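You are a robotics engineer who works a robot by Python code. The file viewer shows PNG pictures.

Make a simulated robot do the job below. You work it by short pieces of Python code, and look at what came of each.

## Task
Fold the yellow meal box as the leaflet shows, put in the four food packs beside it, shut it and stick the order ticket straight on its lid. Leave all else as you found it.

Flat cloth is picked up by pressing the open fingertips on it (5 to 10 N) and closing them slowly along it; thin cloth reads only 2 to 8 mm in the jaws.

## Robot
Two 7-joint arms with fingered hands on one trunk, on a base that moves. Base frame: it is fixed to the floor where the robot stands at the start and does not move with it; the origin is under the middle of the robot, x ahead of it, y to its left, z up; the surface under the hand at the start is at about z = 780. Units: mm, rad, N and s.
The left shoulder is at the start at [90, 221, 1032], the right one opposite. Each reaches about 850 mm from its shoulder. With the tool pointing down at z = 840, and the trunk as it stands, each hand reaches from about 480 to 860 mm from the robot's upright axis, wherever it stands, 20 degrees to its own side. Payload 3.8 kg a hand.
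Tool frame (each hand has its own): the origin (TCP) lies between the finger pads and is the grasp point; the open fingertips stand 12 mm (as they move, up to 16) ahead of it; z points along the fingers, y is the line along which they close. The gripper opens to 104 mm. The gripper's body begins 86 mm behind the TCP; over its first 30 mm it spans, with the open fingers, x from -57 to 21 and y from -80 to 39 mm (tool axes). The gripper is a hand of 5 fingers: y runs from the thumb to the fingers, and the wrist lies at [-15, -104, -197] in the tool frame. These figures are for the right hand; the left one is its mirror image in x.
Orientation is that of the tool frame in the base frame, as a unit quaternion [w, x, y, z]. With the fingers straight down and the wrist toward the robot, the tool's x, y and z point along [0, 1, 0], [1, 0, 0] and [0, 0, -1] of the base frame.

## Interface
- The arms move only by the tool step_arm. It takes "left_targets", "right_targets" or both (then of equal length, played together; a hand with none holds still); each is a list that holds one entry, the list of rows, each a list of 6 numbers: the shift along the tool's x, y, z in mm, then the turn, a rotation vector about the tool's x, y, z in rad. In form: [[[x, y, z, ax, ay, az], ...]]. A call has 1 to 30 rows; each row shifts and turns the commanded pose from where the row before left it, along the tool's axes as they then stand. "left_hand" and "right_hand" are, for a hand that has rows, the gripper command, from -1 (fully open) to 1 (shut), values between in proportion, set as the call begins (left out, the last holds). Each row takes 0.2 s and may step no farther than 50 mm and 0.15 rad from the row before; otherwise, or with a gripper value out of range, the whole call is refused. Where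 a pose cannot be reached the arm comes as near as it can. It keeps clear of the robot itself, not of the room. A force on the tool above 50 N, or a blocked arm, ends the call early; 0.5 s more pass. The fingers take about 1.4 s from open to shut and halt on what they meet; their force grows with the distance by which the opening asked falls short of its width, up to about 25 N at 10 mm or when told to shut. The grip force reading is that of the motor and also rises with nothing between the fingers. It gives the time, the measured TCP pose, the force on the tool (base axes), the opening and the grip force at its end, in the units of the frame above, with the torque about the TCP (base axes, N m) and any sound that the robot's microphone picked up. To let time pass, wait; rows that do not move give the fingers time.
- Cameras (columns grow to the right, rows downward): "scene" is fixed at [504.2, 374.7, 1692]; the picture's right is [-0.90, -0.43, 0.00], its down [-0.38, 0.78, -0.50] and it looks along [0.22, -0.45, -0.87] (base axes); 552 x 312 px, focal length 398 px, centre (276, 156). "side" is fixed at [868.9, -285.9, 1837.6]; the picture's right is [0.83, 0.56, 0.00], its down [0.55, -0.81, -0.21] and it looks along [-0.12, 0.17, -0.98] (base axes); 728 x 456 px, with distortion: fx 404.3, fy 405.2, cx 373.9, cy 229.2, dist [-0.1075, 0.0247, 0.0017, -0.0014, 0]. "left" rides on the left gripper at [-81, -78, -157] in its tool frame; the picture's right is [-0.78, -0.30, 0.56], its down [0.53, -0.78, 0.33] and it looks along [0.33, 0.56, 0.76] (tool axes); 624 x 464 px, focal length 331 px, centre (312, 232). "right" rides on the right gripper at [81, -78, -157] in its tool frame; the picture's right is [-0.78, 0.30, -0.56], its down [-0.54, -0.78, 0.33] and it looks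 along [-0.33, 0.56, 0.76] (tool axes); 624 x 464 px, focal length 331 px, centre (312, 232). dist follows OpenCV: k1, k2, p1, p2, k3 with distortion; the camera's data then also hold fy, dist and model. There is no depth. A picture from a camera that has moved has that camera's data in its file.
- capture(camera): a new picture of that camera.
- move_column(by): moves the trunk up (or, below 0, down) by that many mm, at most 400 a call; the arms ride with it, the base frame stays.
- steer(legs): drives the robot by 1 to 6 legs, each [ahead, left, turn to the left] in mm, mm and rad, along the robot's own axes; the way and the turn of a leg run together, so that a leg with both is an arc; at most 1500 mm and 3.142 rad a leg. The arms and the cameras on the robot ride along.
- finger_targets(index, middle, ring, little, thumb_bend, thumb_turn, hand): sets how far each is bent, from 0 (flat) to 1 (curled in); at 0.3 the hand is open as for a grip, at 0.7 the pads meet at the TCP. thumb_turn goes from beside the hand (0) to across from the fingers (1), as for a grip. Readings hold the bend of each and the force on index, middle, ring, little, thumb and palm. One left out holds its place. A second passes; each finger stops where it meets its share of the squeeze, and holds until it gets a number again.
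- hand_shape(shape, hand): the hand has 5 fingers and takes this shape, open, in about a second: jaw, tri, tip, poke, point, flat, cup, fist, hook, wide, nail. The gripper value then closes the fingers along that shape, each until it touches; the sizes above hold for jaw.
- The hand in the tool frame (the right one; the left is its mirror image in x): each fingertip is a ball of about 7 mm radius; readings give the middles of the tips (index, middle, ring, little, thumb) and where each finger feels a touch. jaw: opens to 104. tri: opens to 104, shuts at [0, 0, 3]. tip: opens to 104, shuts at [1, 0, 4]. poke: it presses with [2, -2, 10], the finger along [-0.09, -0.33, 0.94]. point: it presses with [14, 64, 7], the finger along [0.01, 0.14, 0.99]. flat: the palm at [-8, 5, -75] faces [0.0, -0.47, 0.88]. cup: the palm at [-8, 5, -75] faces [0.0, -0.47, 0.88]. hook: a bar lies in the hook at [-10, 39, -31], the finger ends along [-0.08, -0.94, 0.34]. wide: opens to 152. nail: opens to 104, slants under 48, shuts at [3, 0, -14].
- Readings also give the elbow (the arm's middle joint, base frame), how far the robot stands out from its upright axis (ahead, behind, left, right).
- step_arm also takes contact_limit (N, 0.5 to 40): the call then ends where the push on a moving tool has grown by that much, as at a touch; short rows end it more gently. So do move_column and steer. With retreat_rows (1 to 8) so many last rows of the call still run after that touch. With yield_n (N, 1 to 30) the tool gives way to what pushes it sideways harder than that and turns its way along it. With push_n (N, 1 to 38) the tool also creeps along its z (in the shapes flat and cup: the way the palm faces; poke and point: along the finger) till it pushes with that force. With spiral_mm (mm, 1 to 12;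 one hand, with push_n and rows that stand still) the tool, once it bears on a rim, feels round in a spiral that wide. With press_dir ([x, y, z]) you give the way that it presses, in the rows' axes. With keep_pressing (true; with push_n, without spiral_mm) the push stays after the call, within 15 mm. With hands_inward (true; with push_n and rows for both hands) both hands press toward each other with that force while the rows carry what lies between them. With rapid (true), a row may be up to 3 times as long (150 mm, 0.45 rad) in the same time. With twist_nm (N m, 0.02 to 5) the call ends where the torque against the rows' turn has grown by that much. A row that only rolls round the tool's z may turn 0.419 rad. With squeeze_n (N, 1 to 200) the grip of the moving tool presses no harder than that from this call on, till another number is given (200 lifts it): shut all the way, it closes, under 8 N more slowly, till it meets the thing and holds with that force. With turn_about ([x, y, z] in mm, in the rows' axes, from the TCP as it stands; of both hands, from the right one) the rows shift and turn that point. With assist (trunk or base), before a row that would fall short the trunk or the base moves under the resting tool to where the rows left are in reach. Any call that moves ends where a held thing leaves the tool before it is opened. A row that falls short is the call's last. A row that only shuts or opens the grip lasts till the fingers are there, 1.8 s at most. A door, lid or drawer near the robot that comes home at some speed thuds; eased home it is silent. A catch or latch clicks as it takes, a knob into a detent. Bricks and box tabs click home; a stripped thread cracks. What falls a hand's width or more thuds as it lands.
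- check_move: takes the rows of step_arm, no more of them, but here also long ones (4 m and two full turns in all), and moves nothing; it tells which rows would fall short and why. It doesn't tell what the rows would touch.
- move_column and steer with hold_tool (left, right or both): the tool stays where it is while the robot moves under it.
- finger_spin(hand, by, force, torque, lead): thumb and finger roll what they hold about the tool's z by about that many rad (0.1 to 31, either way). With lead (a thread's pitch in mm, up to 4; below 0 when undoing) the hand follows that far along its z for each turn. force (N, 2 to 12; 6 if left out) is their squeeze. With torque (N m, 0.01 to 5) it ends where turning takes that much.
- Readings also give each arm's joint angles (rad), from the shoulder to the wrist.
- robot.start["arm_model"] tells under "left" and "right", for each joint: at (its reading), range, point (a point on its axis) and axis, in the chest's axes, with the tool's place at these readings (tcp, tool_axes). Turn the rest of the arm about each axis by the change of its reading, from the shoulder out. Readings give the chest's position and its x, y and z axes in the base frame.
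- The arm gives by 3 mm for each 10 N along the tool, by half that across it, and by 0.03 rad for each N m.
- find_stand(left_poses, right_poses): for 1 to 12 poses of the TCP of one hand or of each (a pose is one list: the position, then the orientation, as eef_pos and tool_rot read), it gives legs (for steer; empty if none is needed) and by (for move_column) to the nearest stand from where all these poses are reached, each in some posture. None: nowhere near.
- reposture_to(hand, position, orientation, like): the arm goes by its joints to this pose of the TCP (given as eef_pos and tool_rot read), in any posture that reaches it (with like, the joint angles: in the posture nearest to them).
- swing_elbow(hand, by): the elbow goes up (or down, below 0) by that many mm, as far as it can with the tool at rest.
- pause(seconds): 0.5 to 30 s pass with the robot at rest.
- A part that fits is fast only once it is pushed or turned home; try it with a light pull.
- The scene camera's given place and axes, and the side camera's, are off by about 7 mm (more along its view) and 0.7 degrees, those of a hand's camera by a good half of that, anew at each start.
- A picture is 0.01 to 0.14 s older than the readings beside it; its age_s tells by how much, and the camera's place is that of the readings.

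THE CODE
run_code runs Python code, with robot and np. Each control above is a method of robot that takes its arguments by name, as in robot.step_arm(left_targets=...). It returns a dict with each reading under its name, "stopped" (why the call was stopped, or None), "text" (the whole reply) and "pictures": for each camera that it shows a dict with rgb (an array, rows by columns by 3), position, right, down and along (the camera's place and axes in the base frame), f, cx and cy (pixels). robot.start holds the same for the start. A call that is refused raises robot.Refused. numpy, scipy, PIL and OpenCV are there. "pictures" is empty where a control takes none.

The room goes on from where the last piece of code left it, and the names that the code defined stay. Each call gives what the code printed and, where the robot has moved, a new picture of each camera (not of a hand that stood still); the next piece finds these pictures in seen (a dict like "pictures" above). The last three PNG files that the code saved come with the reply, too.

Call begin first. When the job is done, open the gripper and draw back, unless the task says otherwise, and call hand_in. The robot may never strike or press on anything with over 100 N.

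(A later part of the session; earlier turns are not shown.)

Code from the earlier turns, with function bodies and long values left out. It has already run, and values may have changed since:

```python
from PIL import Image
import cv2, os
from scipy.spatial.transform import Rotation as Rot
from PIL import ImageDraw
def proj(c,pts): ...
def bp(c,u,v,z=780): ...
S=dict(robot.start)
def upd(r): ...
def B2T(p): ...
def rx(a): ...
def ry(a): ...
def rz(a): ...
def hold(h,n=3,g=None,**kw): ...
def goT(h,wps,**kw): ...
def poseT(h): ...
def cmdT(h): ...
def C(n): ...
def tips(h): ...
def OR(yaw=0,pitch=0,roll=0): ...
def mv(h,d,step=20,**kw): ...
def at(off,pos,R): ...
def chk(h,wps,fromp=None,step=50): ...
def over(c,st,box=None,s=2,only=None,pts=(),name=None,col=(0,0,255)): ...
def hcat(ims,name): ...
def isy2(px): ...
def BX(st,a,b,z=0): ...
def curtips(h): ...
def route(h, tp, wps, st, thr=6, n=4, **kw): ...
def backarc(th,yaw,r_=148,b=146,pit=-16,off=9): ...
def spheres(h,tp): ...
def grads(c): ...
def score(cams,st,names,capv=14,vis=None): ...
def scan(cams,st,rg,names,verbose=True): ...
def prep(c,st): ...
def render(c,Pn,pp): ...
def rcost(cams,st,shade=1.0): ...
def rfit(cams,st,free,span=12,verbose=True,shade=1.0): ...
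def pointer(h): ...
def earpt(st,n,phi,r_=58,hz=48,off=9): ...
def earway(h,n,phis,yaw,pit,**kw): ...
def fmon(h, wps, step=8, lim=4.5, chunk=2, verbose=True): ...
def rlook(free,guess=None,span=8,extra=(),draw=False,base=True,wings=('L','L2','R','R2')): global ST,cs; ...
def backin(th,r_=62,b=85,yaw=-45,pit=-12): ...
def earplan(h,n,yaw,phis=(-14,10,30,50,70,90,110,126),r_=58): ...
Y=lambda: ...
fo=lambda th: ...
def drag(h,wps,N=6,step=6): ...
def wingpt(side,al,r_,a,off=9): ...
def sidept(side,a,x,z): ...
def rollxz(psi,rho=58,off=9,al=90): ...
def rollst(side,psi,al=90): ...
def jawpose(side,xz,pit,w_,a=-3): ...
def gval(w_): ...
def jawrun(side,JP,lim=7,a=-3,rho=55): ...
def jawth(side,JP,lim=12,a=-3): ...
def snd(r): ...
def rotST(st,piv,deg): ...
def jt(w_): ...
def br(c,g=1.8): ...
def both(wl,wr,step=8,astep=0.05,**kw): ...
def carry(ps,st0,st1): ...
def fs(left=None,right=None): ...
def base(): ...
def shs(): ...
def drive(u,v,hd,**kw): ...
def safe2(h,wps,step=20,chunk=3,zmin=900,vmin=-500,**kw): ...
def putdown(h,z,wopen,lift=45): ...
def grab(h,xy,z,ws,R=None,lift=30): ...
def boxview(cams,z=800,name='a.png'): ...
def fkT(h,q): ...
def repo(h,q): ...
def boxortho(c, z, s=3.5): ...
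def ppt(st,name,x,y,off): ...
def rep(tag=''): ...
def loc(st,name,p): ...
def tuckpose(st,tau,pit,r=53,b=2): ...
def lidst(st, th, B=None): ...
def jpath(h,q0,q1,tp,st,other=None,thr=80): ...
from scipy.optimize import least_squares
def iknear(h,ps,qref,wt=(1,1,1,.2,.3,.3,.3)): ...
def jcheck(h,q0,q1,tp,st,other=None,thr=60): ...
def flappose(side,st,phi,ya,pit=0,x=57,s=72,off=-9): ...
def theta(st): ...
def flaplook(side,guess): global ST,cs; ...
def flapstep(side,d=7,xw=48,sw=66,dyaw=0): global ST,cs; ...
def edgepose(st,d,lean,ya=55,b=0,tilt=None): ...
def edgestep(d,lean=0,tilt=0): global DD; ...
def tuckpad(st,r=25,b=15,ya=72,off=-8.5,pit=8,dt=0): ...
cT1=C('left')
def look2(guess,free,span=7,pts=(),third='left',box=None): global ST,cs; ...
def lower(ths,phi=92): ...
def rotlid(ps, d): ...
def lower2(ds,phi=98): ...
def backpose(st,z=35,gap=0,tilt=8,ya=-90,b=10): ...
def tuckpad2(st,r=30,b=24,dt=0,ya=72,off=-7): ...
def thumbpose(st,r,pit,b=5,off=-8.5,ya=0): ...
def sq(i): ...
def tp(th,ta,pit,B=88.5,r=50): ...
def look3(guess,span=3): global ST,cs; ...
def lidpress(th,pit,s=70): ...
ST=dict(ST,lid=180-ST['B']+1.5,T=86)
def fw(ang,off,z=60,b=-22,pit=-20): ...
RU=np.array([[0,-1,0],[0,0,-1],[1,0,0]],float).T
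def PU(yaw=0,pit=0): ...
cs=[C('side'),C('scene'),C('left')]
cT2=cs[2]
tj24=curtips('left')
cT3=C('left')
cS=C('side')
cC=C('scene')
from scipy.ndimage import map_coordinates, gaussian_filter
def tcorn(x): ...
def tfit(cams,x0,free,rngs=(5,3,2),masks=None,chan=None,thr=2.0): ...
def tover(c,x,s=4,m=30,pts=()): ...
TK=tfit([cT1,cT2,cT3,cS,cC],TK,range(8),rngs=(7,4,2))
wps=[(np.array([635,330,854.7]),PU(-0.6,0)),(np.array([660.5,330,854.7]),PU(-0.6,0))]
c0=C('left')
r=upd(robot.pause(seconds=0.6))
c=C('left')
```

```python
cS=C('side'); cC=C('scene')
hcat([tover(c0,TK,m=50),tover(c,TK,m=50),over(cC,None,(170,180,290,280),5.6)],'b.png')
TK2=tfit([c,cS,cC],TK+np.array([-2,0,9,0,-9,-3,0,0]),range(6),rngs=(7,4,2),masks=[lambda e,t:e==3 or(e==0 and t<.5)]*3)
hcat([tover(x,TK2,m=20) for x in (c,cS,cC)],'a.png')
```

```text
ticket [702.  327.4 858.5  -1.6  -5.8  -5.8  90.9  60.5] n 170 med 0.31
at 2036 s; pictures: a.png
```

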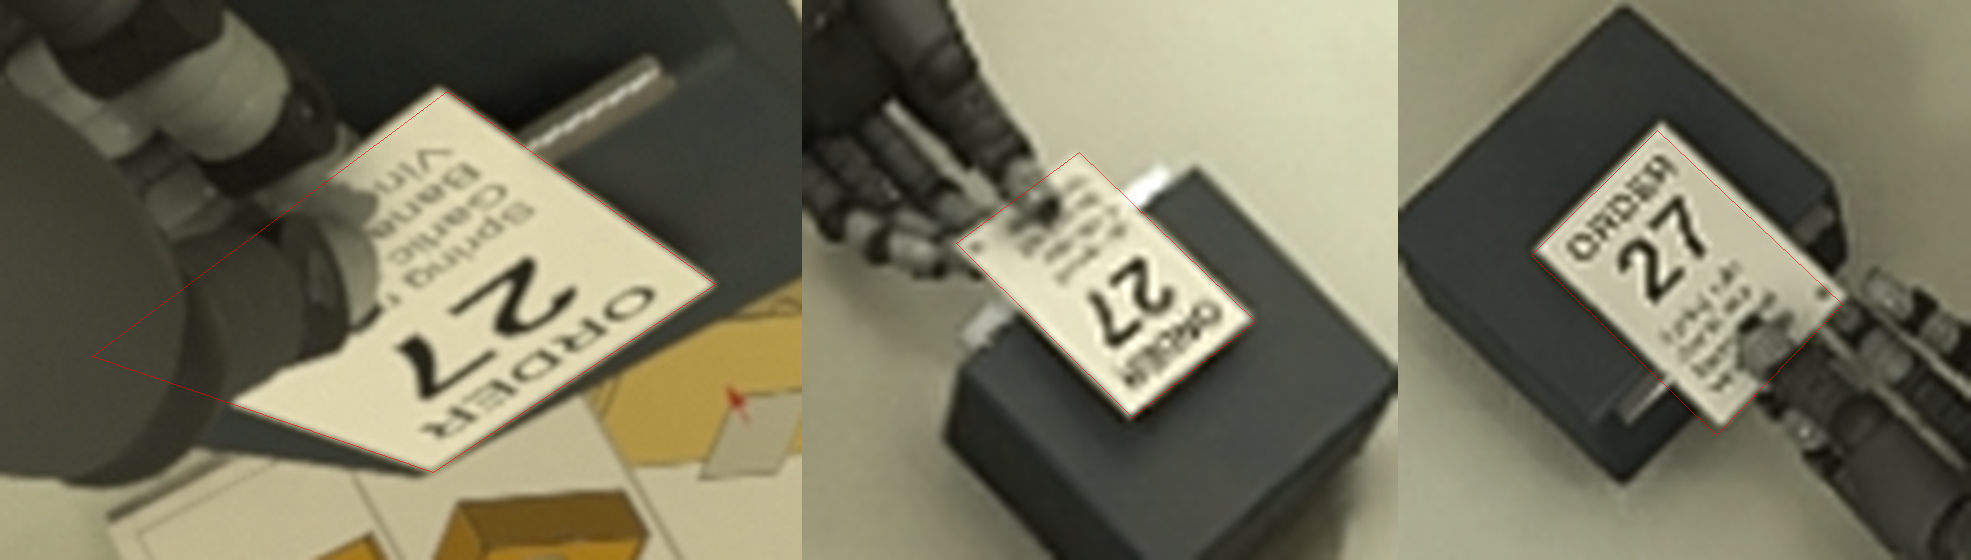

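```python
pL,RL=poseT('left'); REL=(RL.T@(TK2[:3]-pL),RL.T@rz(TK2[3])@ry(TK2[4])@rx(TK2[5]))
def tk_from_hand(ps=None):
    p,R=ps or poseT('left'); e=Rot.from_matrix(R@REL[1]).as_euler('ZYX',degrees=True); return np.r_[p+R@REL[0],e,90.9,60.5]
for d in ([-3,0,6],[-5,0,10],[-5,0,20]):
    r=mv('left',d,step=4,quiet=True); r=upd(robot.pause(seconds=0.5)); print(B2T(r['left_mean force']).round(1),r['left_finger forces'],snd(r),r['stopped'])
    if np.linalg.norm(r['left_mean force'])>4: break
c=C('left'); cS=C('side'); cC=C('scene')
MK=lambda e,t:e==3 or(e==0 and t<.5)
TK3=tfit([c,cS,cC],tk_from_hand(),range(6),rngs=(6,3,2),masks=[MK]*3); print(tk_from_hand().round(1))
hcat([tover(x,TK3,m=30) for x in (c,cS,cC)],'a.png')
```

```text
[-0.1  0.2 -0.2] [7.4, 1.7, 1.1, 0.0, 10.0, 0.1] [] None
[ 0.  -0.2  0.2] [7.8, 1.3, 1.4, 0.0, 10.6, 0.1] [] None
[0.1 0.  0.1] [8.0, 1.3, 1.4, 0.1, 10.6, 0.0] [] None
ticket [688.7 327.3 892.4  -1.4  -3.7  -3.   90.9  60.5] n 170 med 0.23
[689.  328.6 892.6  -1.8  -5.9  -5.9  90.9  60.5]
at 2041 s; pictures: scene, left, side, a.png
```

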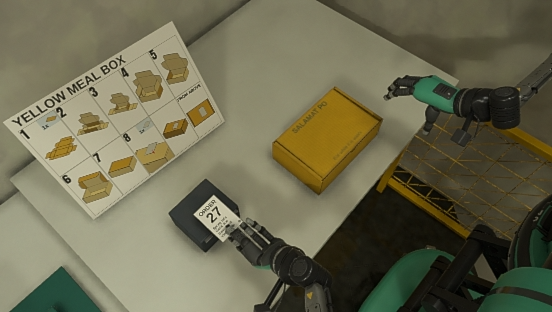

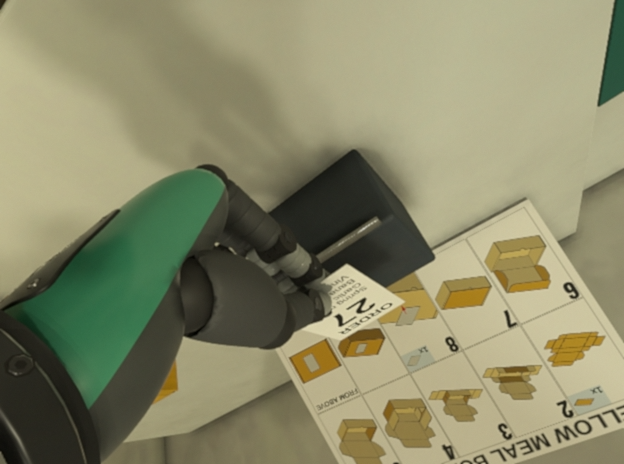

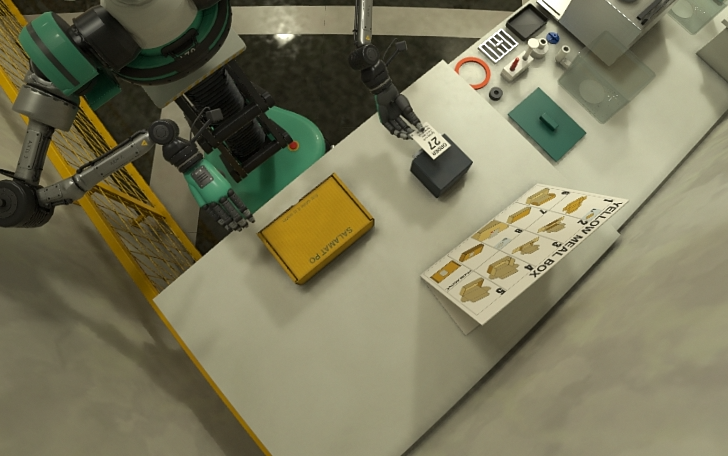

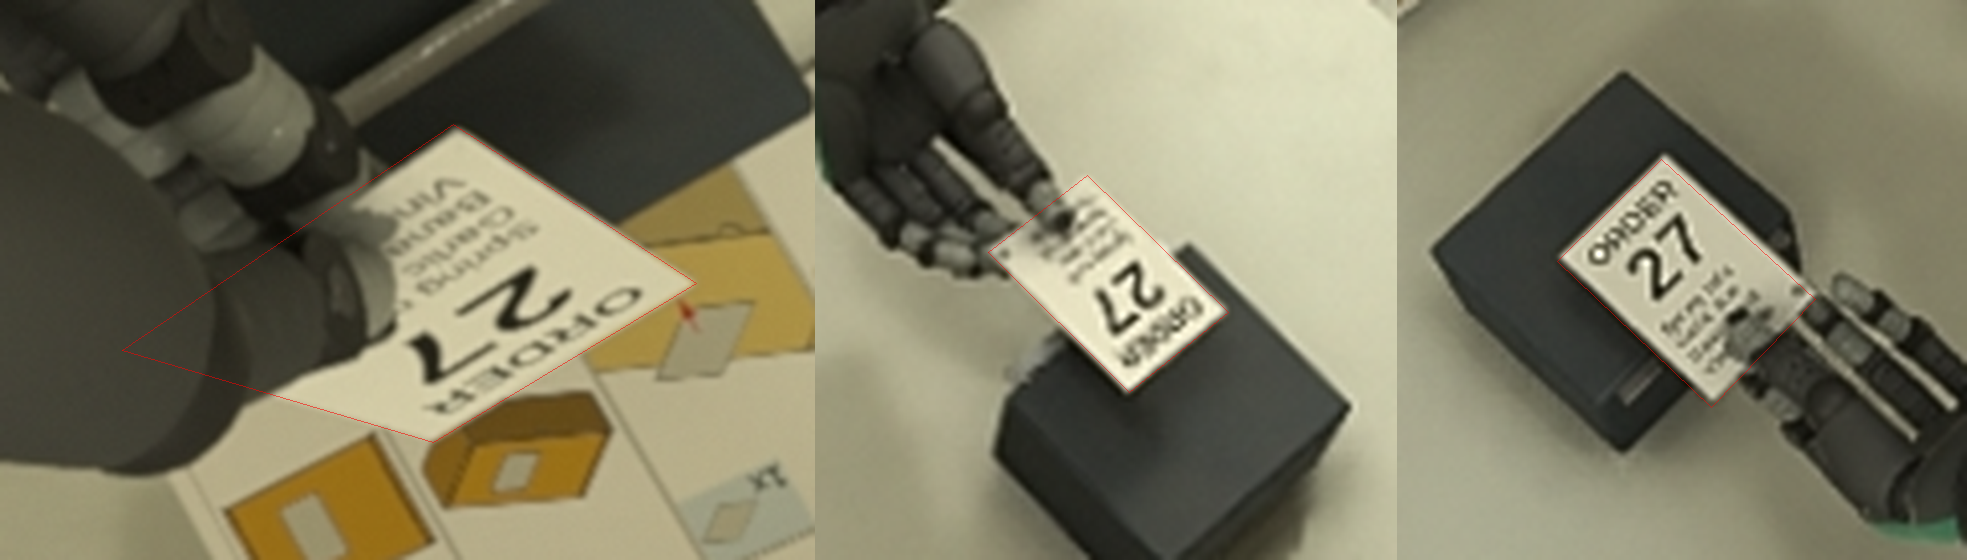

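```python
tjs=curtips('left')
wr=[(np.array([590,-200,945.]),OR(40,-20)),(np.array([660,-270,925.]),OR(85,-25))]
if route('right',curtips('right'),wr,ST,thr=30): safe2('right',wr,step=25)
wl=[(np.array([640,300,945.]),PU(-1,5)),(np.array([612,120,945.]),PU(-1,15)),(np.array([612,-48,925.]),PU(-1,22))]
if route('left',tjs,wl,ST,thr=25,other=('right',curtips('right'),poseT('right')),skip=('ticket',)): safe2('left',wl,step=18)
print(S['left_finger forces'],S['left_joint angles'])
c=C('left'); cS=C('side'); cC=C('scene'); cR=C('right')
pL,RL=poseT('left')
TK3=tfit([c,cS,cC,cR],tk_from_hand()+np.array([0,0,-4,0,5,3,0,0]),range(6),rngs=(8,4,2),masks=[MK]*4); print(tk_from_hand().round(1))
hcat([tover(x,TK3,m=30) for x in (c,cS,cC)],'a.png'); over(cR,None,None,2.2,name='b.png')
```

```text
swing down [ 212. -484. 1087.]
swing down [ 184. -483. 1067.]
swing down [ 189. -470. 1042.]
R T[ 661.9 -269.6  923.7] F[-0.7 -0.5  0.2] ff[0.0, 0.0, 0.0, 0.0, 0.0, 0.0] err[ 1.9  0.4 -1.3] ae0.4 elb[ 340. -376. 1049.] 
L T[610.4 -50.7 926.5] F[-0.   0.1  0.2] ff[6.9, 2.1, 0.9, 0.0, 9.9, 0.0] err[-1.6 -2.7  1.5] ae0.3 elb[ 401.  252. 1019.] [[-5.5, -0.2, 3.9], [10.1, -2.1, 2.6], [27.0, -4.6, -0.5], None, [0.9, -0.5, 3.4]]
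[6.9, 2.1, 0.9, 0.0, 9.9, 0.0] [1.194, 0.211, -1.241, 1.768, 0.555, -1.744, -1.829]
ticket [648.7 -50.1 913.3  -2.1  17.5  -7.1  90.9  60.5] n 188 med 0.28
[648.8 -51.2 914.3  -2.2  15.9  -5.9  90.9  60.5]
at 2060 s; pictures: scene, right, left, side, a.png, b.png
```

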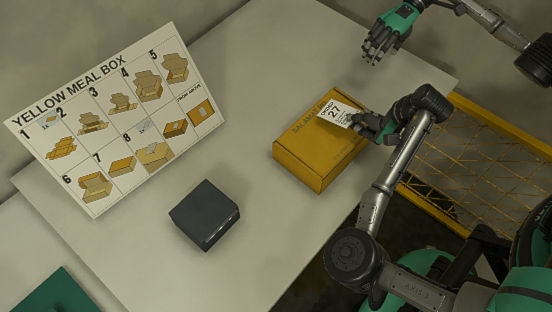

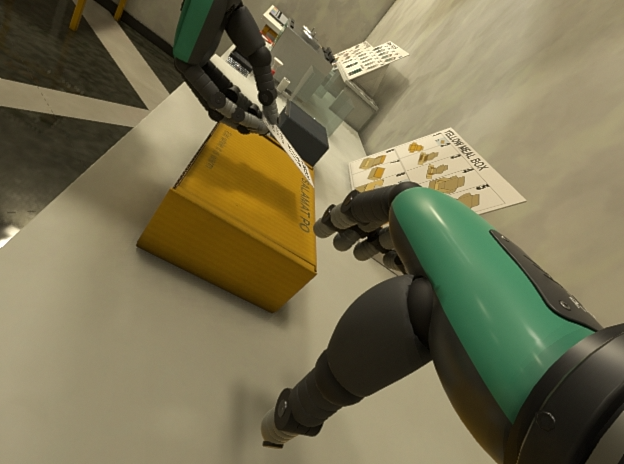

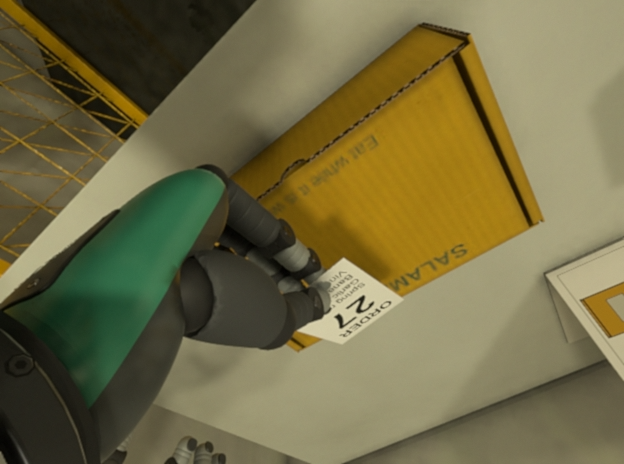

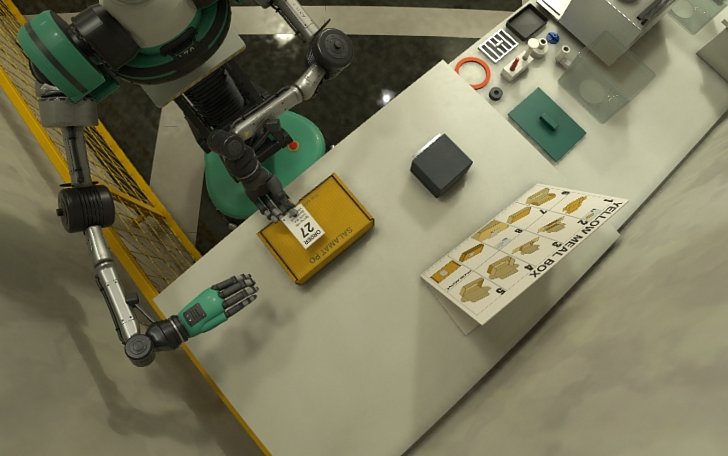

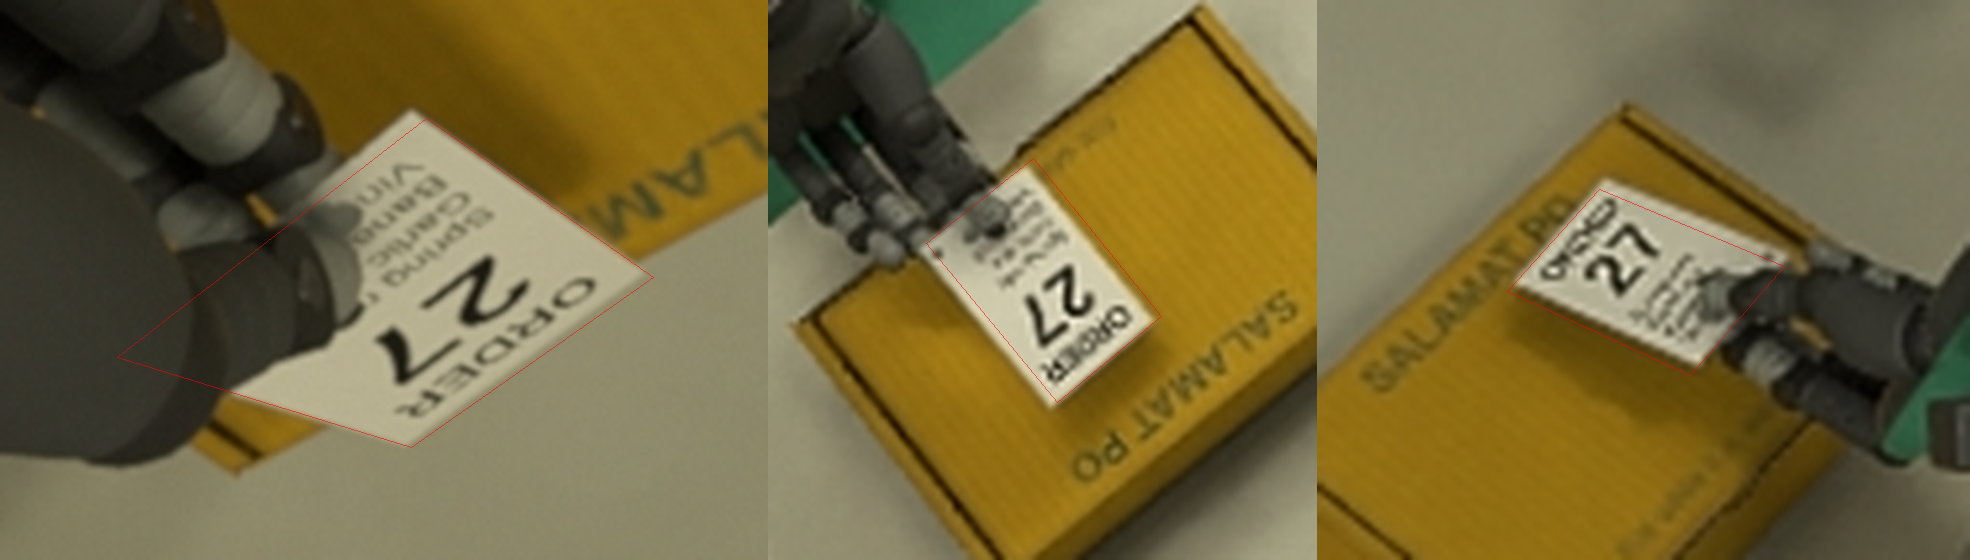

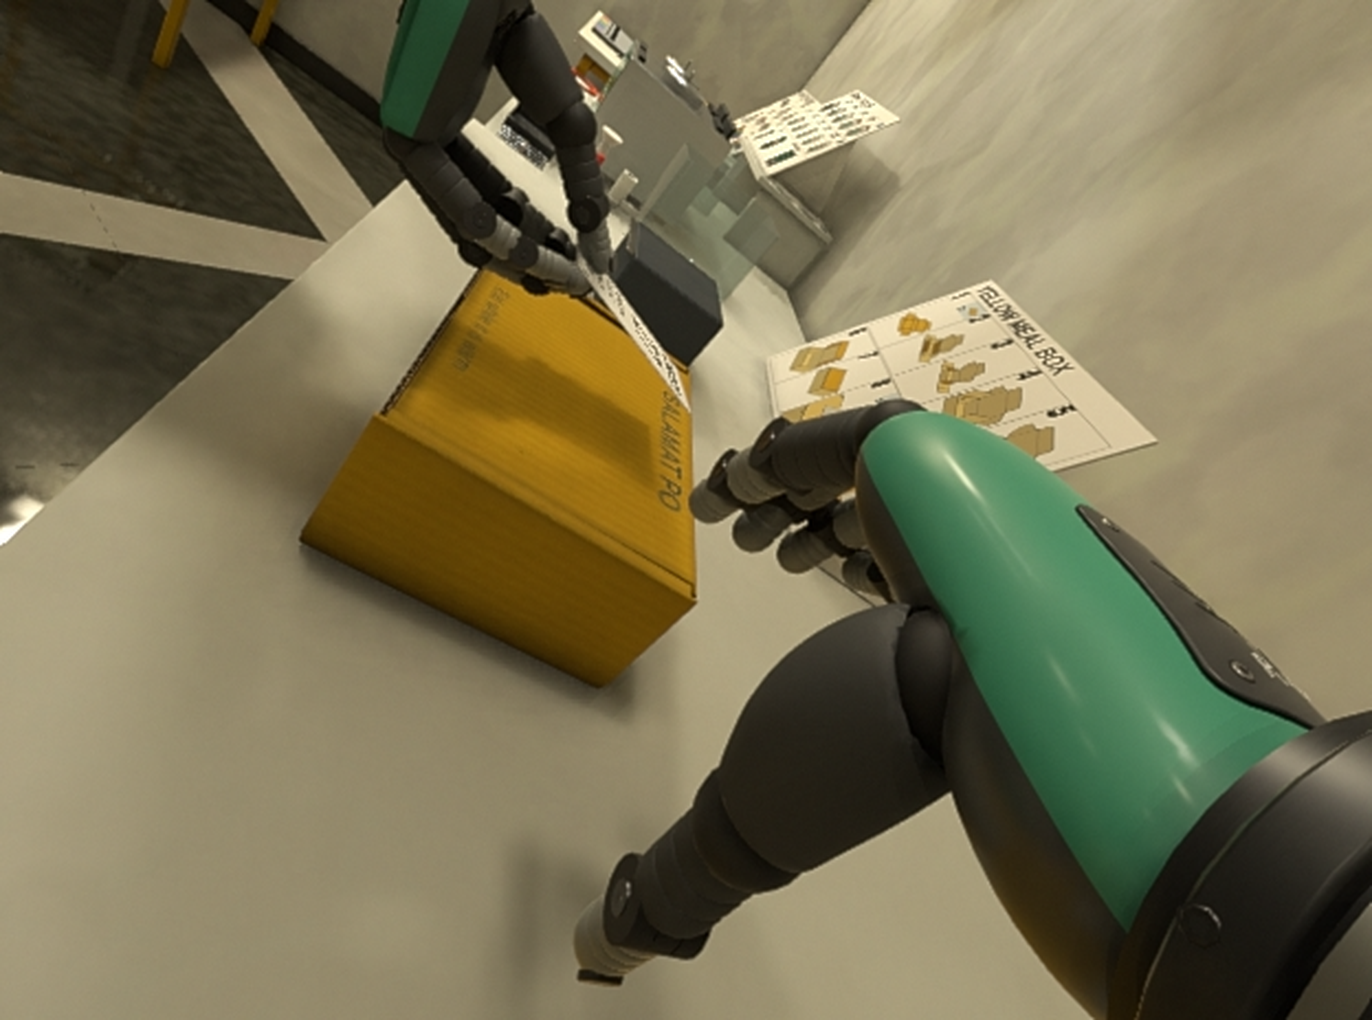

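```python
def sideortho(c,v,ur=(520,760),zr=(830,1000),s=5):
    U=ur[0]+(np.arange(int((ur[1]-ur[0])*s))+.5)/s; Z=zr[1]-(np.arange(int((zr[1]-zr[0])*s))+.5)/s
    pts=np.stack(np.broadcast_arrays(U[None,:],np.full((1,1),float(v)),Z[:,None]),-1); uv=(proj(c,pts)-.5).astype(np.float32)
    im=Image.fromarray(cv2.remap(c['rgb'].astype(np.uint8),uv[...,0],uv[...,1],cv2.INTER_CUBIC)); d=ImageDraw.Draw(im,'RGBA')
    for u in range(ur[0],ur[1],20): d.line([((u-ur[0])*s,0),((u-ur[0])*s,im.height)],fill=(0,255,255,60)); d.text(((u-ur[0])*s+2,2),str(u),fill=(255,0,0))
    for z in range(zr[0],zr[1],10): d.line([(0,(zr[1]-z)*s),(im.width,(zr[1]-z)*s)],fill=(0,255,255,60)); d.text((2,(zr[1]-z)*s),str(z),fill=(255,0,0))
    return im
sideortho(cR,-61).save('a.png'); print(cR['position'],tips('left').round(1))
ST=rfit([cS,cC,c],dict(ST,lid=91,B=90,T=85),['u','v','yaw','F','lid','B'],span=2.5); print(theta(ST))
for cams in ([c],[cS,cC],[c,cS,cC]): TK3=tfit(cams,TK3,range(6),rngs=(5,3,2),masks=[MK]*3)
hcat([over(c,ST,(200,0,600,380),2,only=['F','B','L','R','L1','R1','lid']),over(cS,ST,(240,160,390,300),5.4,only=['F','B','L','R','L1','R1','lid'])],'b.png')
```

```text
[ 564.24 -401.11 1037.37] [[613.2 -45.2 921. ]
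 [612.7 -61.8 921.7]
 [609.4 -77.8 925.4]
 [597.5 -93.  929.2]
 [616.3 -50.2 931.8]]
{'u': 653.6, 'v': -31.2, 'yaw': -2.7, 'F': 91.0, 'lid': 90.0, 'B': 90.8}
-0.828125
ticket [647.3 -50.2 913.6  -2.2  18.2  -8.   90.9  60.5] n 57 med 0.04
ticket [648.9 -54.  915.8  -1.6  17.   -8.   90.9  60.5] n 114 med 0.06
ticket [649.3 -54.2 915.   -2.6  20.6  -8.2  90.9  60.5] n 137 med 0.18
at 2060 s; pictures: a.png, b.png
```

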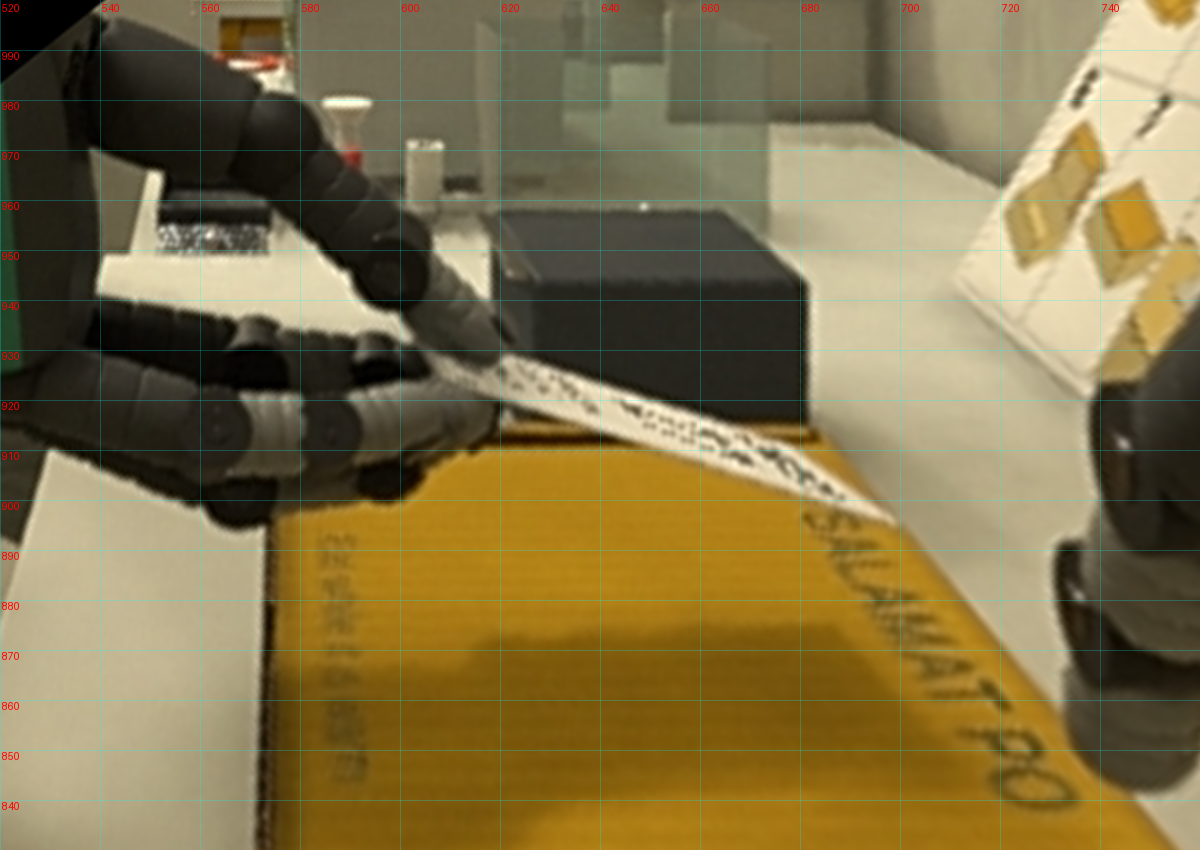

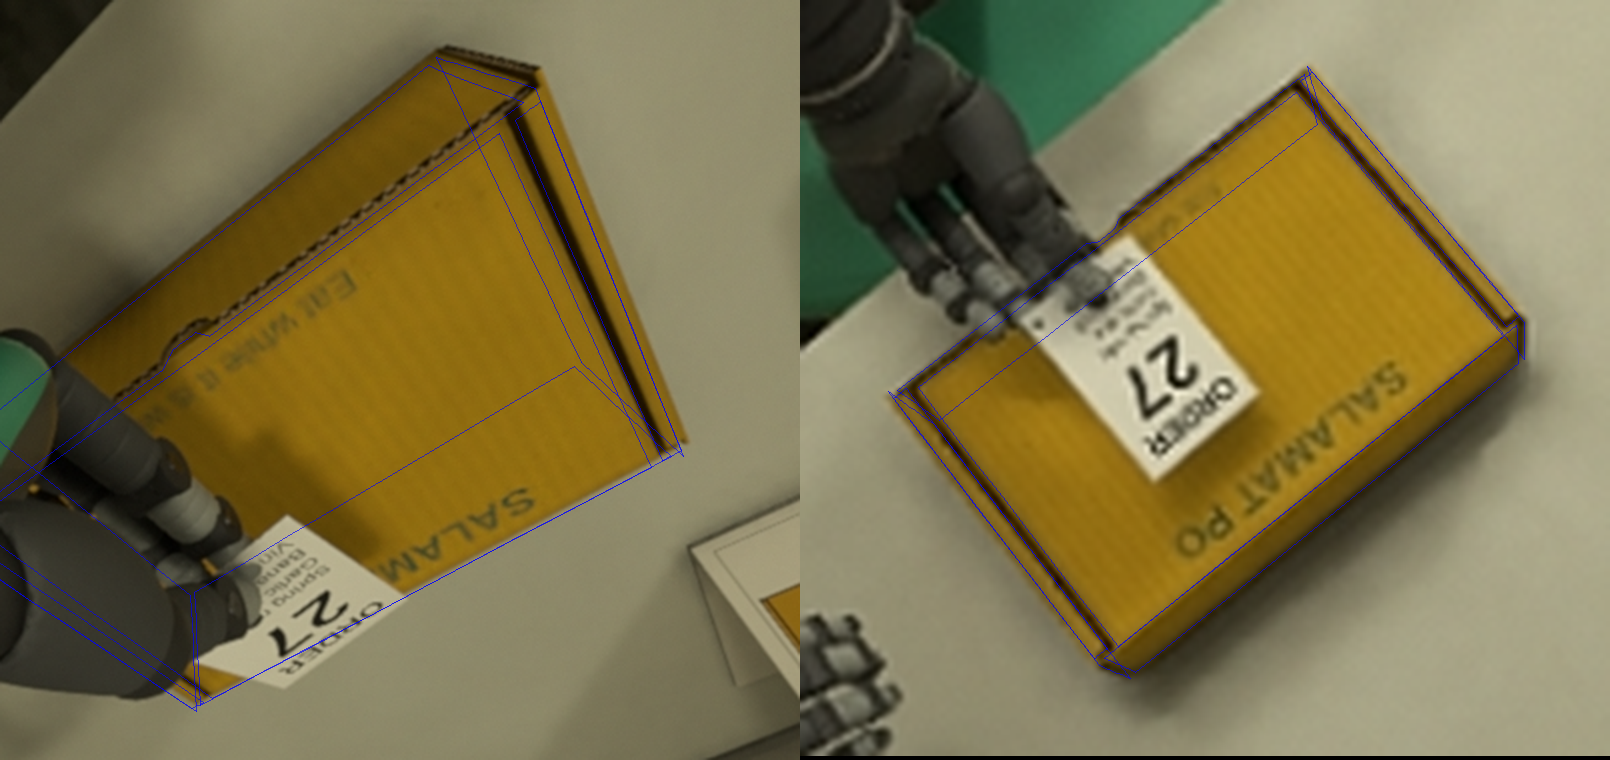

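```python
TK3=tfit([cS,cC],TK3,range(6),rngs=(4,2),masks=[MK]*2); TK3[4]=17.8
def setrel(x):
    global REL
    p,R=cmdT('left'); REL=(R.T@(x[:3]-p),R.T@rz(x[3])@ry(x[4])@rx(x[5]))
setrel(TK3)
def tkpose(h,pit=22,a=45,b=-19.4,dy=0):
    Rt=rz(ST['yaw']+dy)@ry(pit); cen=BX(ST,a,b,79+h)-Rt@np.array([45.4,0,0]); R=Rt@REL[1].T
    return (cen-R@REL[0],R)
wl=[tkpose(25),tkpose(8)]
print(wl[1][0],Rot.from_matrix(wl[1][1]@RU.T).as_euler('ZYX',degrees=True))
if route('left',tjs,wl,ST,thr=15,skip=('ticket',)) or chk('left',wl): fmon('left',wl,step=6,lim=12)
tr=pointer('right')
def tlook(cams=('side','scene')):
    global TK3,cS,cC,ST
    cS=C('side'); cC=C('scene')
    ST=rfit([cS,cC],ST,['u','v','yaw'],span=2,verbose=False)
    TK3=tfit([cS,cC],tk_from_hand(cmdT('left')),range(6),rngs=(4,2),masks=[MK]*2)
    print('box',[round(ST[k],1) for k in('u','v','yaw')],'corners (a,b,z)',((tcorn(TK3)-BX(ST,0,0,0))@rz(ST['yaw'])).round(1).tolist())
tlook(); cR=C('right'); rep()
hcat([tover(cS,TK3,m=45),sideortho(cR,-55,zr=(830,960),s=4.3)],'a.png')
```

```text
ticket [648.9 -54.  915.8  -1.6  17.   -8.   90.9  60.5] n 114 med 0.05
[619.79 -43.83 897.55] [-1.44 26.07  8.31]
left near: {'F': (11.0, 'm4', np.float64(2.0)), 'lid': (12.0, 'm5', np.float64(2.0)), 'T': (13.0, 'm4', np.float64(2.0))}
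left forces [10.0, 10.0, 10.0]
right [0.0, 1.0, 1.0, 1.0, 0.98, 0.87] [[12.1, 98.2, -27.3], [-9.8, -6.4, -58.3], [-25.0, -8.7, -62.3], [-36.9, -9.7, -66.9], [17.7, 30.1, -26.8]]
ticket [655.9 -47.3 885.9  -2.6  21.4  -0.6  90.9  60.5] n 114 med 0.06
box [np.float64(654.9), np.float64(-31.9), np.float64(-2.5)] corners (a,b,z) [[-40.5, -45.6, 121.8], [44.1, -45.6, 88.6], [44.0, 14.9, 88.1], [-40.7, 14.9, 121.2]]
 L [6.6, 1.9, 1.1, 0.0, 9.7, 0.0] [-0.1 -0.  -0.4] R [0.1, 0.0, 0.1, 0.1, 0.0, 0.0] [-0.7  0.1 -0.2] elb [ 340. -376. 1047.]
at 2067 s; pictures: scene, right, left, side, a.png
```

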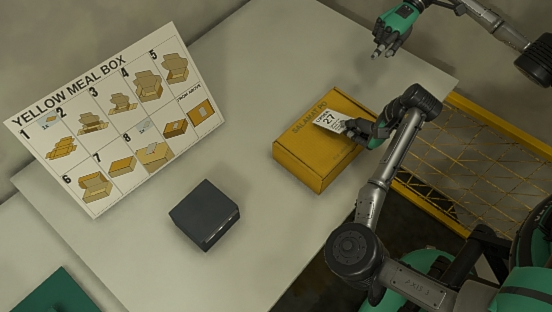

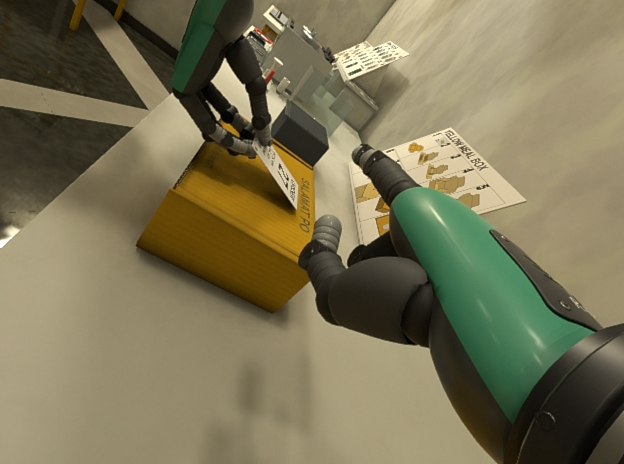

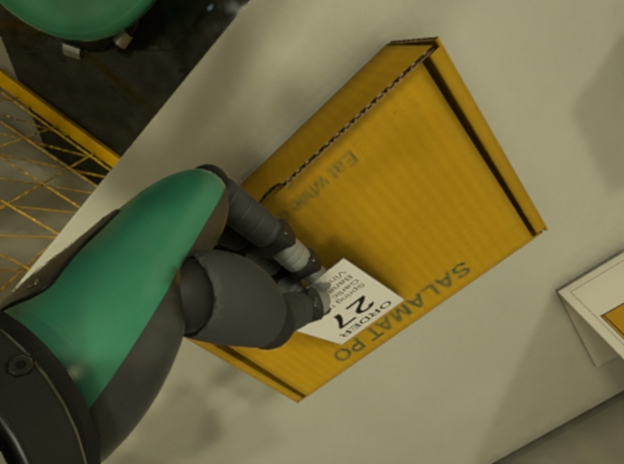

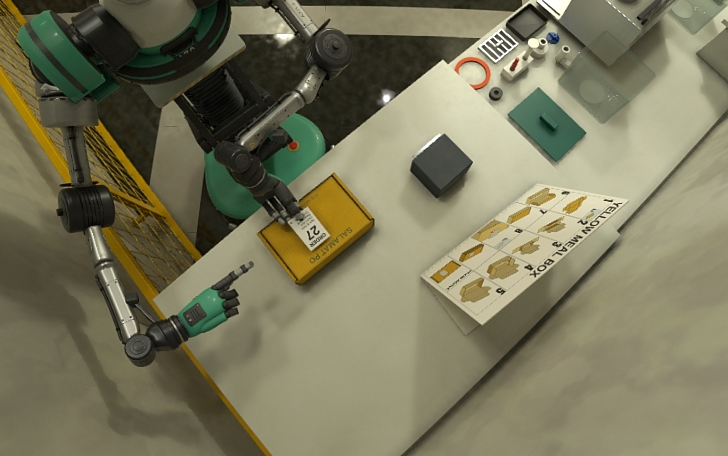

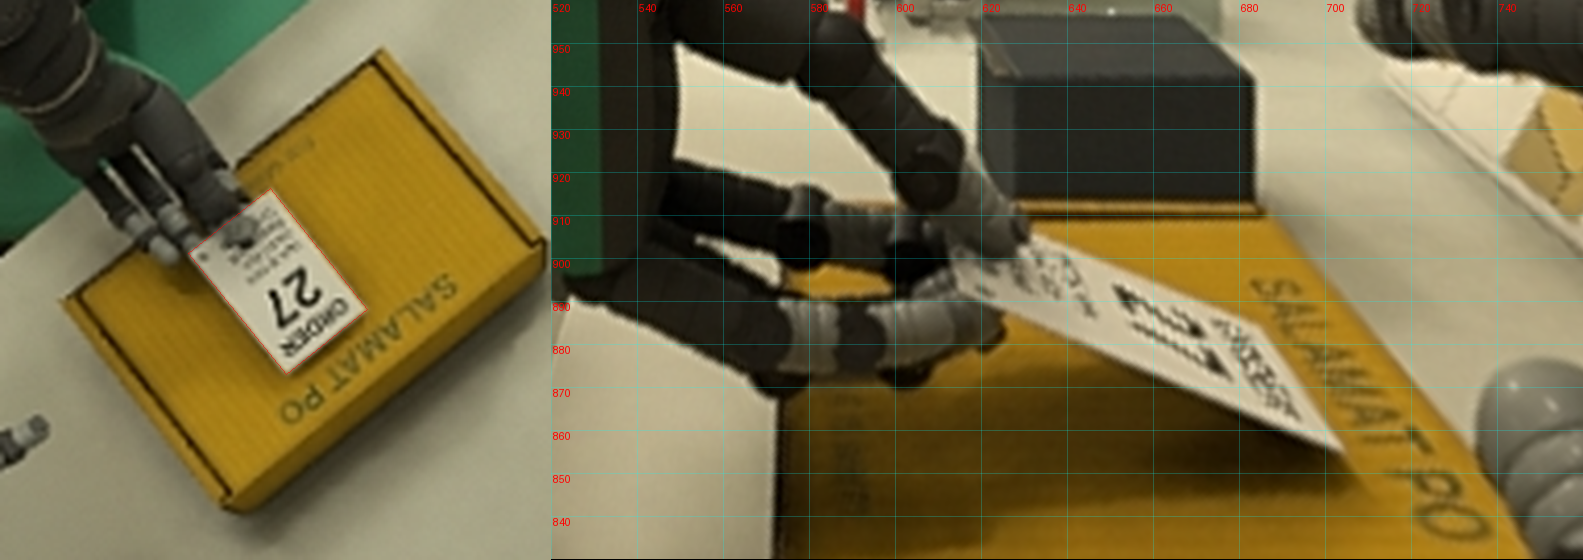

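```python
mv('left',[0.8,-4,-4],step=3,quiet=True); upd(robot.pause(seconds=0.5))
def inhand():
    c=C('left'); x=tfit([c],tk_from_hand(cmdT('left'))+np.array([-1.5,3.5,-2,0,0,0,0,0]),range(6),rngs=(5,3,2),masks=[MK]); p,R=poseT('left')
    far=tcorn(x)[1:3]; print('   far corners in tool',((far-p)@R).round(1).tolist(),'z',far[:,2].round(1),'fingers',S['left_finger forces']); return c
c=inhand()
for k in range(3):
    mv('left',[0,0,-2.2],quiet=True); upd(robot.pause(seconds=0.5)); c=inhand()
tlook(); cR=C('right'); rep()
def lidortho(c,z=79,s=4):
    A=95-(np.arange(190*s)+.5)/s; B_=140-(np.arange(280*s)+.5)/s
    pts=BX(ST,0,0,z)+np.stack(np.broadcast_arrays(A[:,None],B_[None,:],np.zeros((1,1))),-1)@rz(ST['yaw']).T
    uv=(proj(c,pts)-.5).astype(np.float32); im=Image.fromarray(cv2.remap(c['rgb'].astype(np.uint8),uv[...,0],uv[...,1],cv2.INTER_CUBIC)); d=ImageDraw.Draw(im,'RGBA')
    P=lambda a,b:((140-b)*s,(95-a)*s)
    d.line([P(45,10.6),P(45,-49.4),P(-45,-49.4),P(-45,10.6),P(45,10.6)],fill=(255,0,0,150)); d.line([P(82,125),P(82,-125),P(-82,-125),P(-82,125),P(82,125)],fill=(0,0,255,150))
    return im
hcat([lidortho(cS,s=3),sideortho(cR,-55,zr=(830,960),s=4.3)],'a.png')
```

```text
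ticket [655.7 -50.8 880.5  -3.   21.5   0.2  90.9  60.5] n 57 med 0.04
   far corners in tool [[31.1, -10.5, 83.2], [-28.9, -3.0, 84.8]] z [863.7 863.9] fingers [6.9, 2.3, 1.0, 0.0, 10.4, 0.0]
ticket [656.7 -49.9 876.8  -2.3  22.    0.8  90.9  60.5] n 57 med 0.04
   far corners in tool [[29.0, -9.2, 84.5], [-31.1, -2.0, 85.5]] z [859.4 860.2] fingers [6.5, 2.0, 0.7, 0.0, 9.2, 0.0]
ticket [656.  -49.4 876.5  -2.3  21.1   0.8  90.9  60.5] n 57 med 0.04
   far corners in tool [[30.6, -10.8, 83.6], [-29.5, -3.6, 84.5]] z [859.8 860.5] fingers [6.5, 1.7, 0.8, 0.1, 9.2, 0.0]
ticket [639.2 -49.7 881.3  -2.   18.9   1.1  90.9  60.5] n 50 med 0.06
   far corners in tool [[30.0, -12.6, 65.3], [-30.1, -5.5, 65.9]] z [866.  867.2] fingers [6.5, 1.8, 0.9, 0.0, 9.3, 0.0]
ticket [657.7 -52.5 876.2  -1.8  18.2   0.5  90.9  60.5] n 114 med 0.07
box [np.float64(654.9), np.float64(-31.9), np.float64(-2.5)] corners (a,b,z) [[-39.2, -51.2, 109.2], [47.2, -50.2, 80.8], [46.6, 10.3, 81.3], [-39.8, 9.3, 109.7]]
 L [6.5, 1.8, 0.9, 0.0, 9.3, 0.0] [-0.7  0.8  0.5] R [0.1, 0.0, 0.0, 0.0, 0.1, 0.1] [ 0.2 -1.   0.2] elb [ 340. -376. 1047.]
at 2071 s; pictures: scene, left, side, a.png
```

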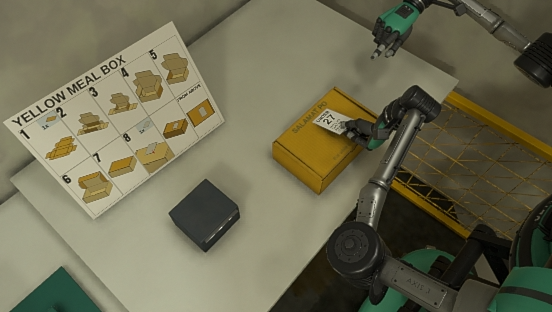

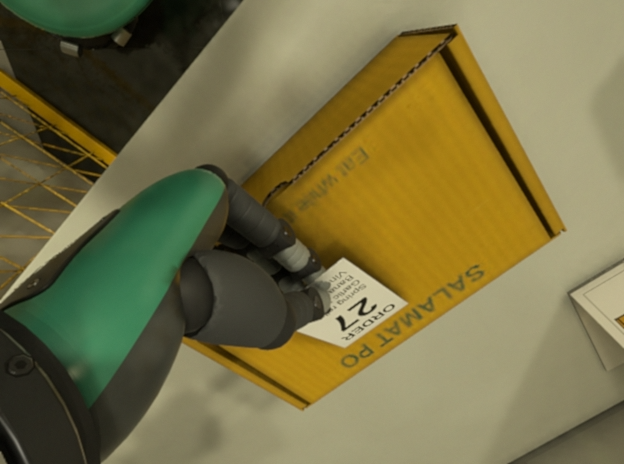

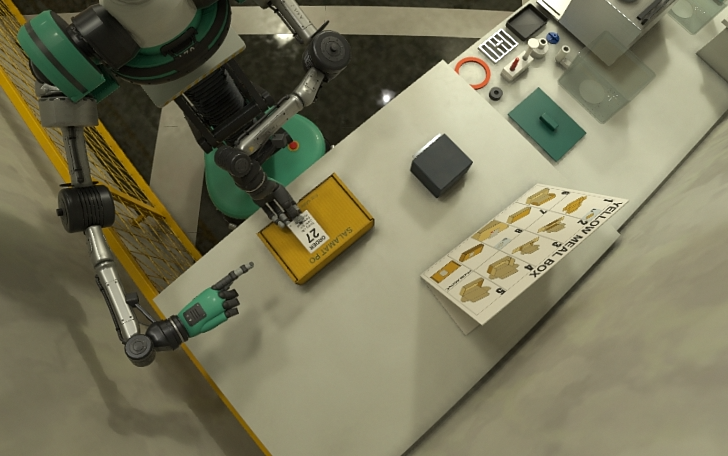

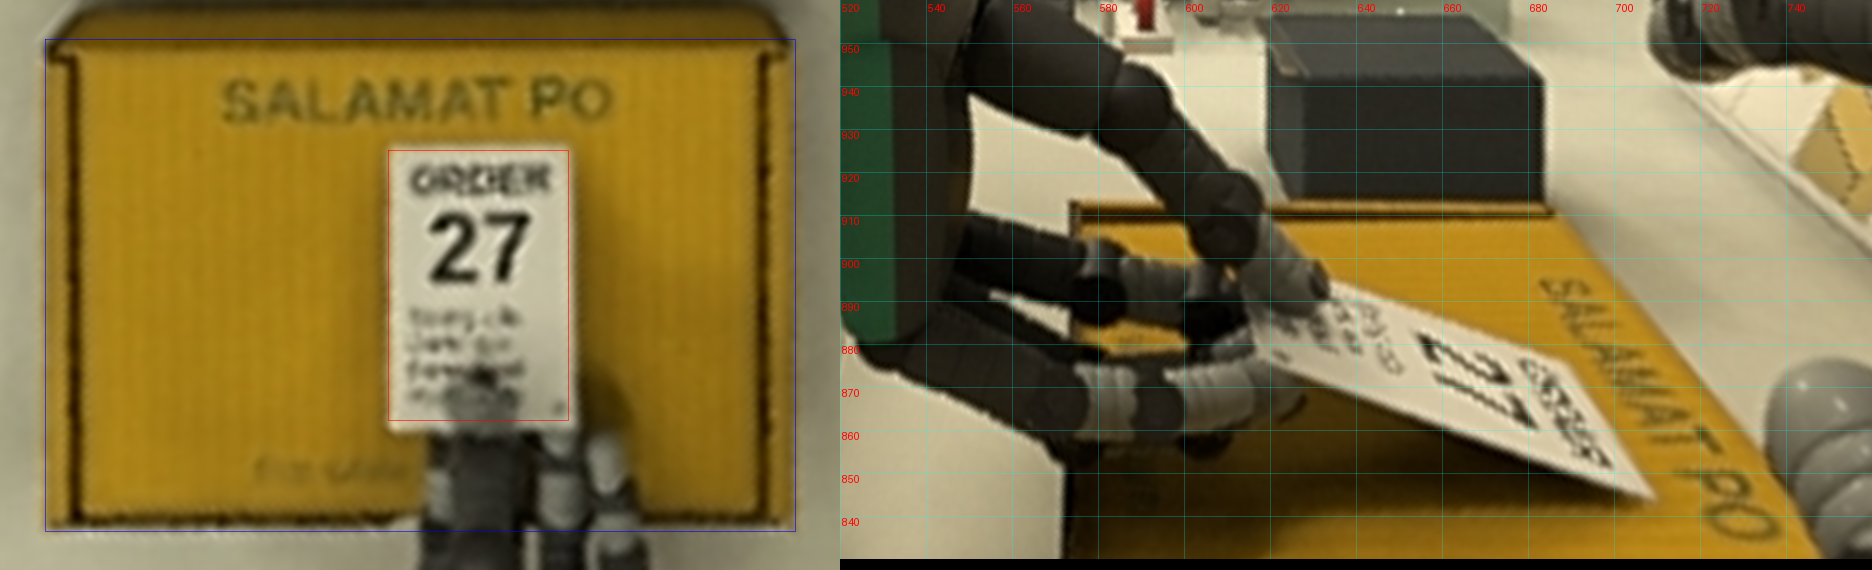

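```python
IDR=tr[0].copy()
def ptr(a,b,z,pit=35,ya=88): return at(IDR,BX(ST,a,b,z),OR(ST['yaw']+ya,pit))
wps=[ptr(45,-110,160,15),ptr(39,-20,125),ptr(39,-20,98)]
if route('right',tr,wps,ST,thr=20,other=('left',tjs,poseT('left'))):
    safe2('right',wps[:2],step=20); goT('right',wps[2:],step=6); upd(robot.pause(seconds=0.5))
inbox=lambda p:((np.asarray(p)-BX(ST,0,0,0))@rz(ST['yaw'])).round(1)
print(inbox(tips('right')[0]),S['right_joint angles'])
cS=C('side'); c=C('left'); cR=C('right'); hcat([lidortho(cS,s=3),over(c,None,(280,220,480,400),3.1),over(cR,None,(230,60,430,240),3.1)],'a.png')
```

```text
right near: {'lid': (13.0, 'i8', np.float64(3.0))}
R T[ 701.6 -151.5  941.6] F[-0.4  0.2  0.2] ff[0.1, 0.0, 0.0, 0.0, 0.1, 0.0] err[ 4.2 -1.1  1.6] ae0.4 elb[ 414. -239. 1125.] 
R T[ 699.3 -151.4  913.4] F[ 0.3  0.6 -0.2] ff[0.0, 0.0, 0.0, 0.1, 0.0, 0.0] err[ 1.9 -1.1  0.4] ae0.3 elb[ 410. -243. 1112.] 
[ 40.9 -22.4  97.3] [1.525, 0.145, -1.148, 0.705, 1.183, -1.665, -1.038]
at 2078 s; pictures: scene, right, side
```

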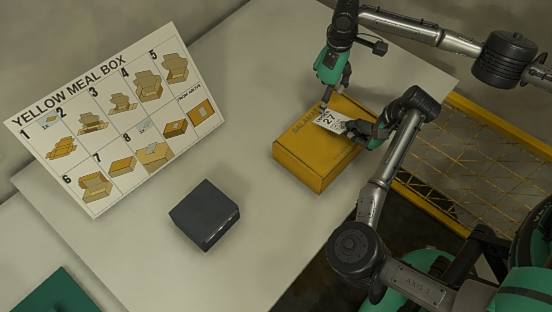

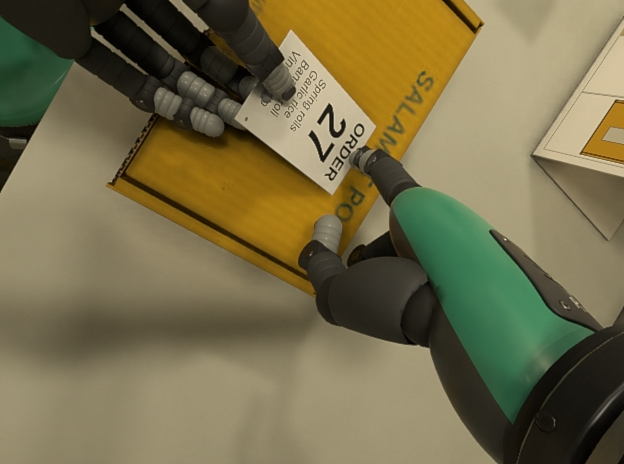

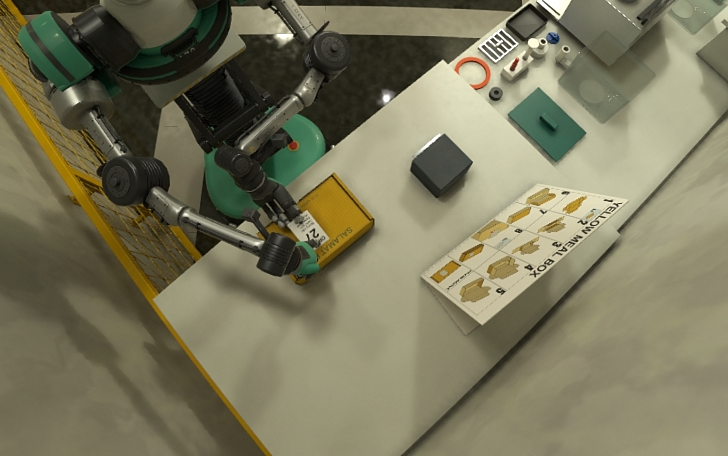

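```python
def tloc(x,p): return ((np.asarray(p)-x[:3])@(rz(x[3])@ry(x[4])@rx(x[5]))).round(1)
xr=tfit([cR],TK3,range(6),rngs=(8,4,2),masks=[lambda e,t:(e==3 and t<.8) or (e==1 and .3<t<.7)])
L=tloc(xr,tips('right')[0]); print('tip on ticket',L)
da=float(np.clip(36-(L[0]+L[2]*np.tan(np.radians(18))*0),-6,3)); print(da)
mv('right',rz(ST['yaw'])@np.array([da,0,0]),quiet=True)
for k in range(9):
    mv('right',[0,0,-1.5],quiet=True); r=upd(robot.pause(seconds=0.5)); f=r['right_finger forces'][0]
    print(inbox(tips('right')[0]),f,r['right_mean force'],snd(r))
    if f>0.45: break
cR=C('right'); c=C('left'); hcat([tover(cR,xr,m=40),over(c,None,(280,220,480,400),3.1)],'a.png')
```

```text
ticket [658.4 -54.  873.9  -2.6  19.6   1.3  90.9  60.5] n 64 med 0.05
tip on ticket [32.8 -0.1 16.4]
3.0
[ 43.9 -24.4  94.9] 0.0 [0.21, -0.42, 0.69] []
[ 43.6 -24.3  91. ] 0.1 [0.26, -0.06, 0.2] []
[ 44.9 -24.   90.9] 0.1 [-0.27, -0.11, -0.24] []
[ 43.5 -25.8  88.9] 0.1 [0.23, 0.13, 0.16] []
[ 43.3 -23.9  87.8] 0.1 [-0.21, -0.02, -0.32] []
[ 44.1 -24.   85.7] 0.0 [-0.02, 0.02, 0.36] []
[ 45.8 -24.4  85.1] 1.9 [0.58, 0.1, 1.74] []
at 2086 s; pictures: scene, right, side, a.png
```

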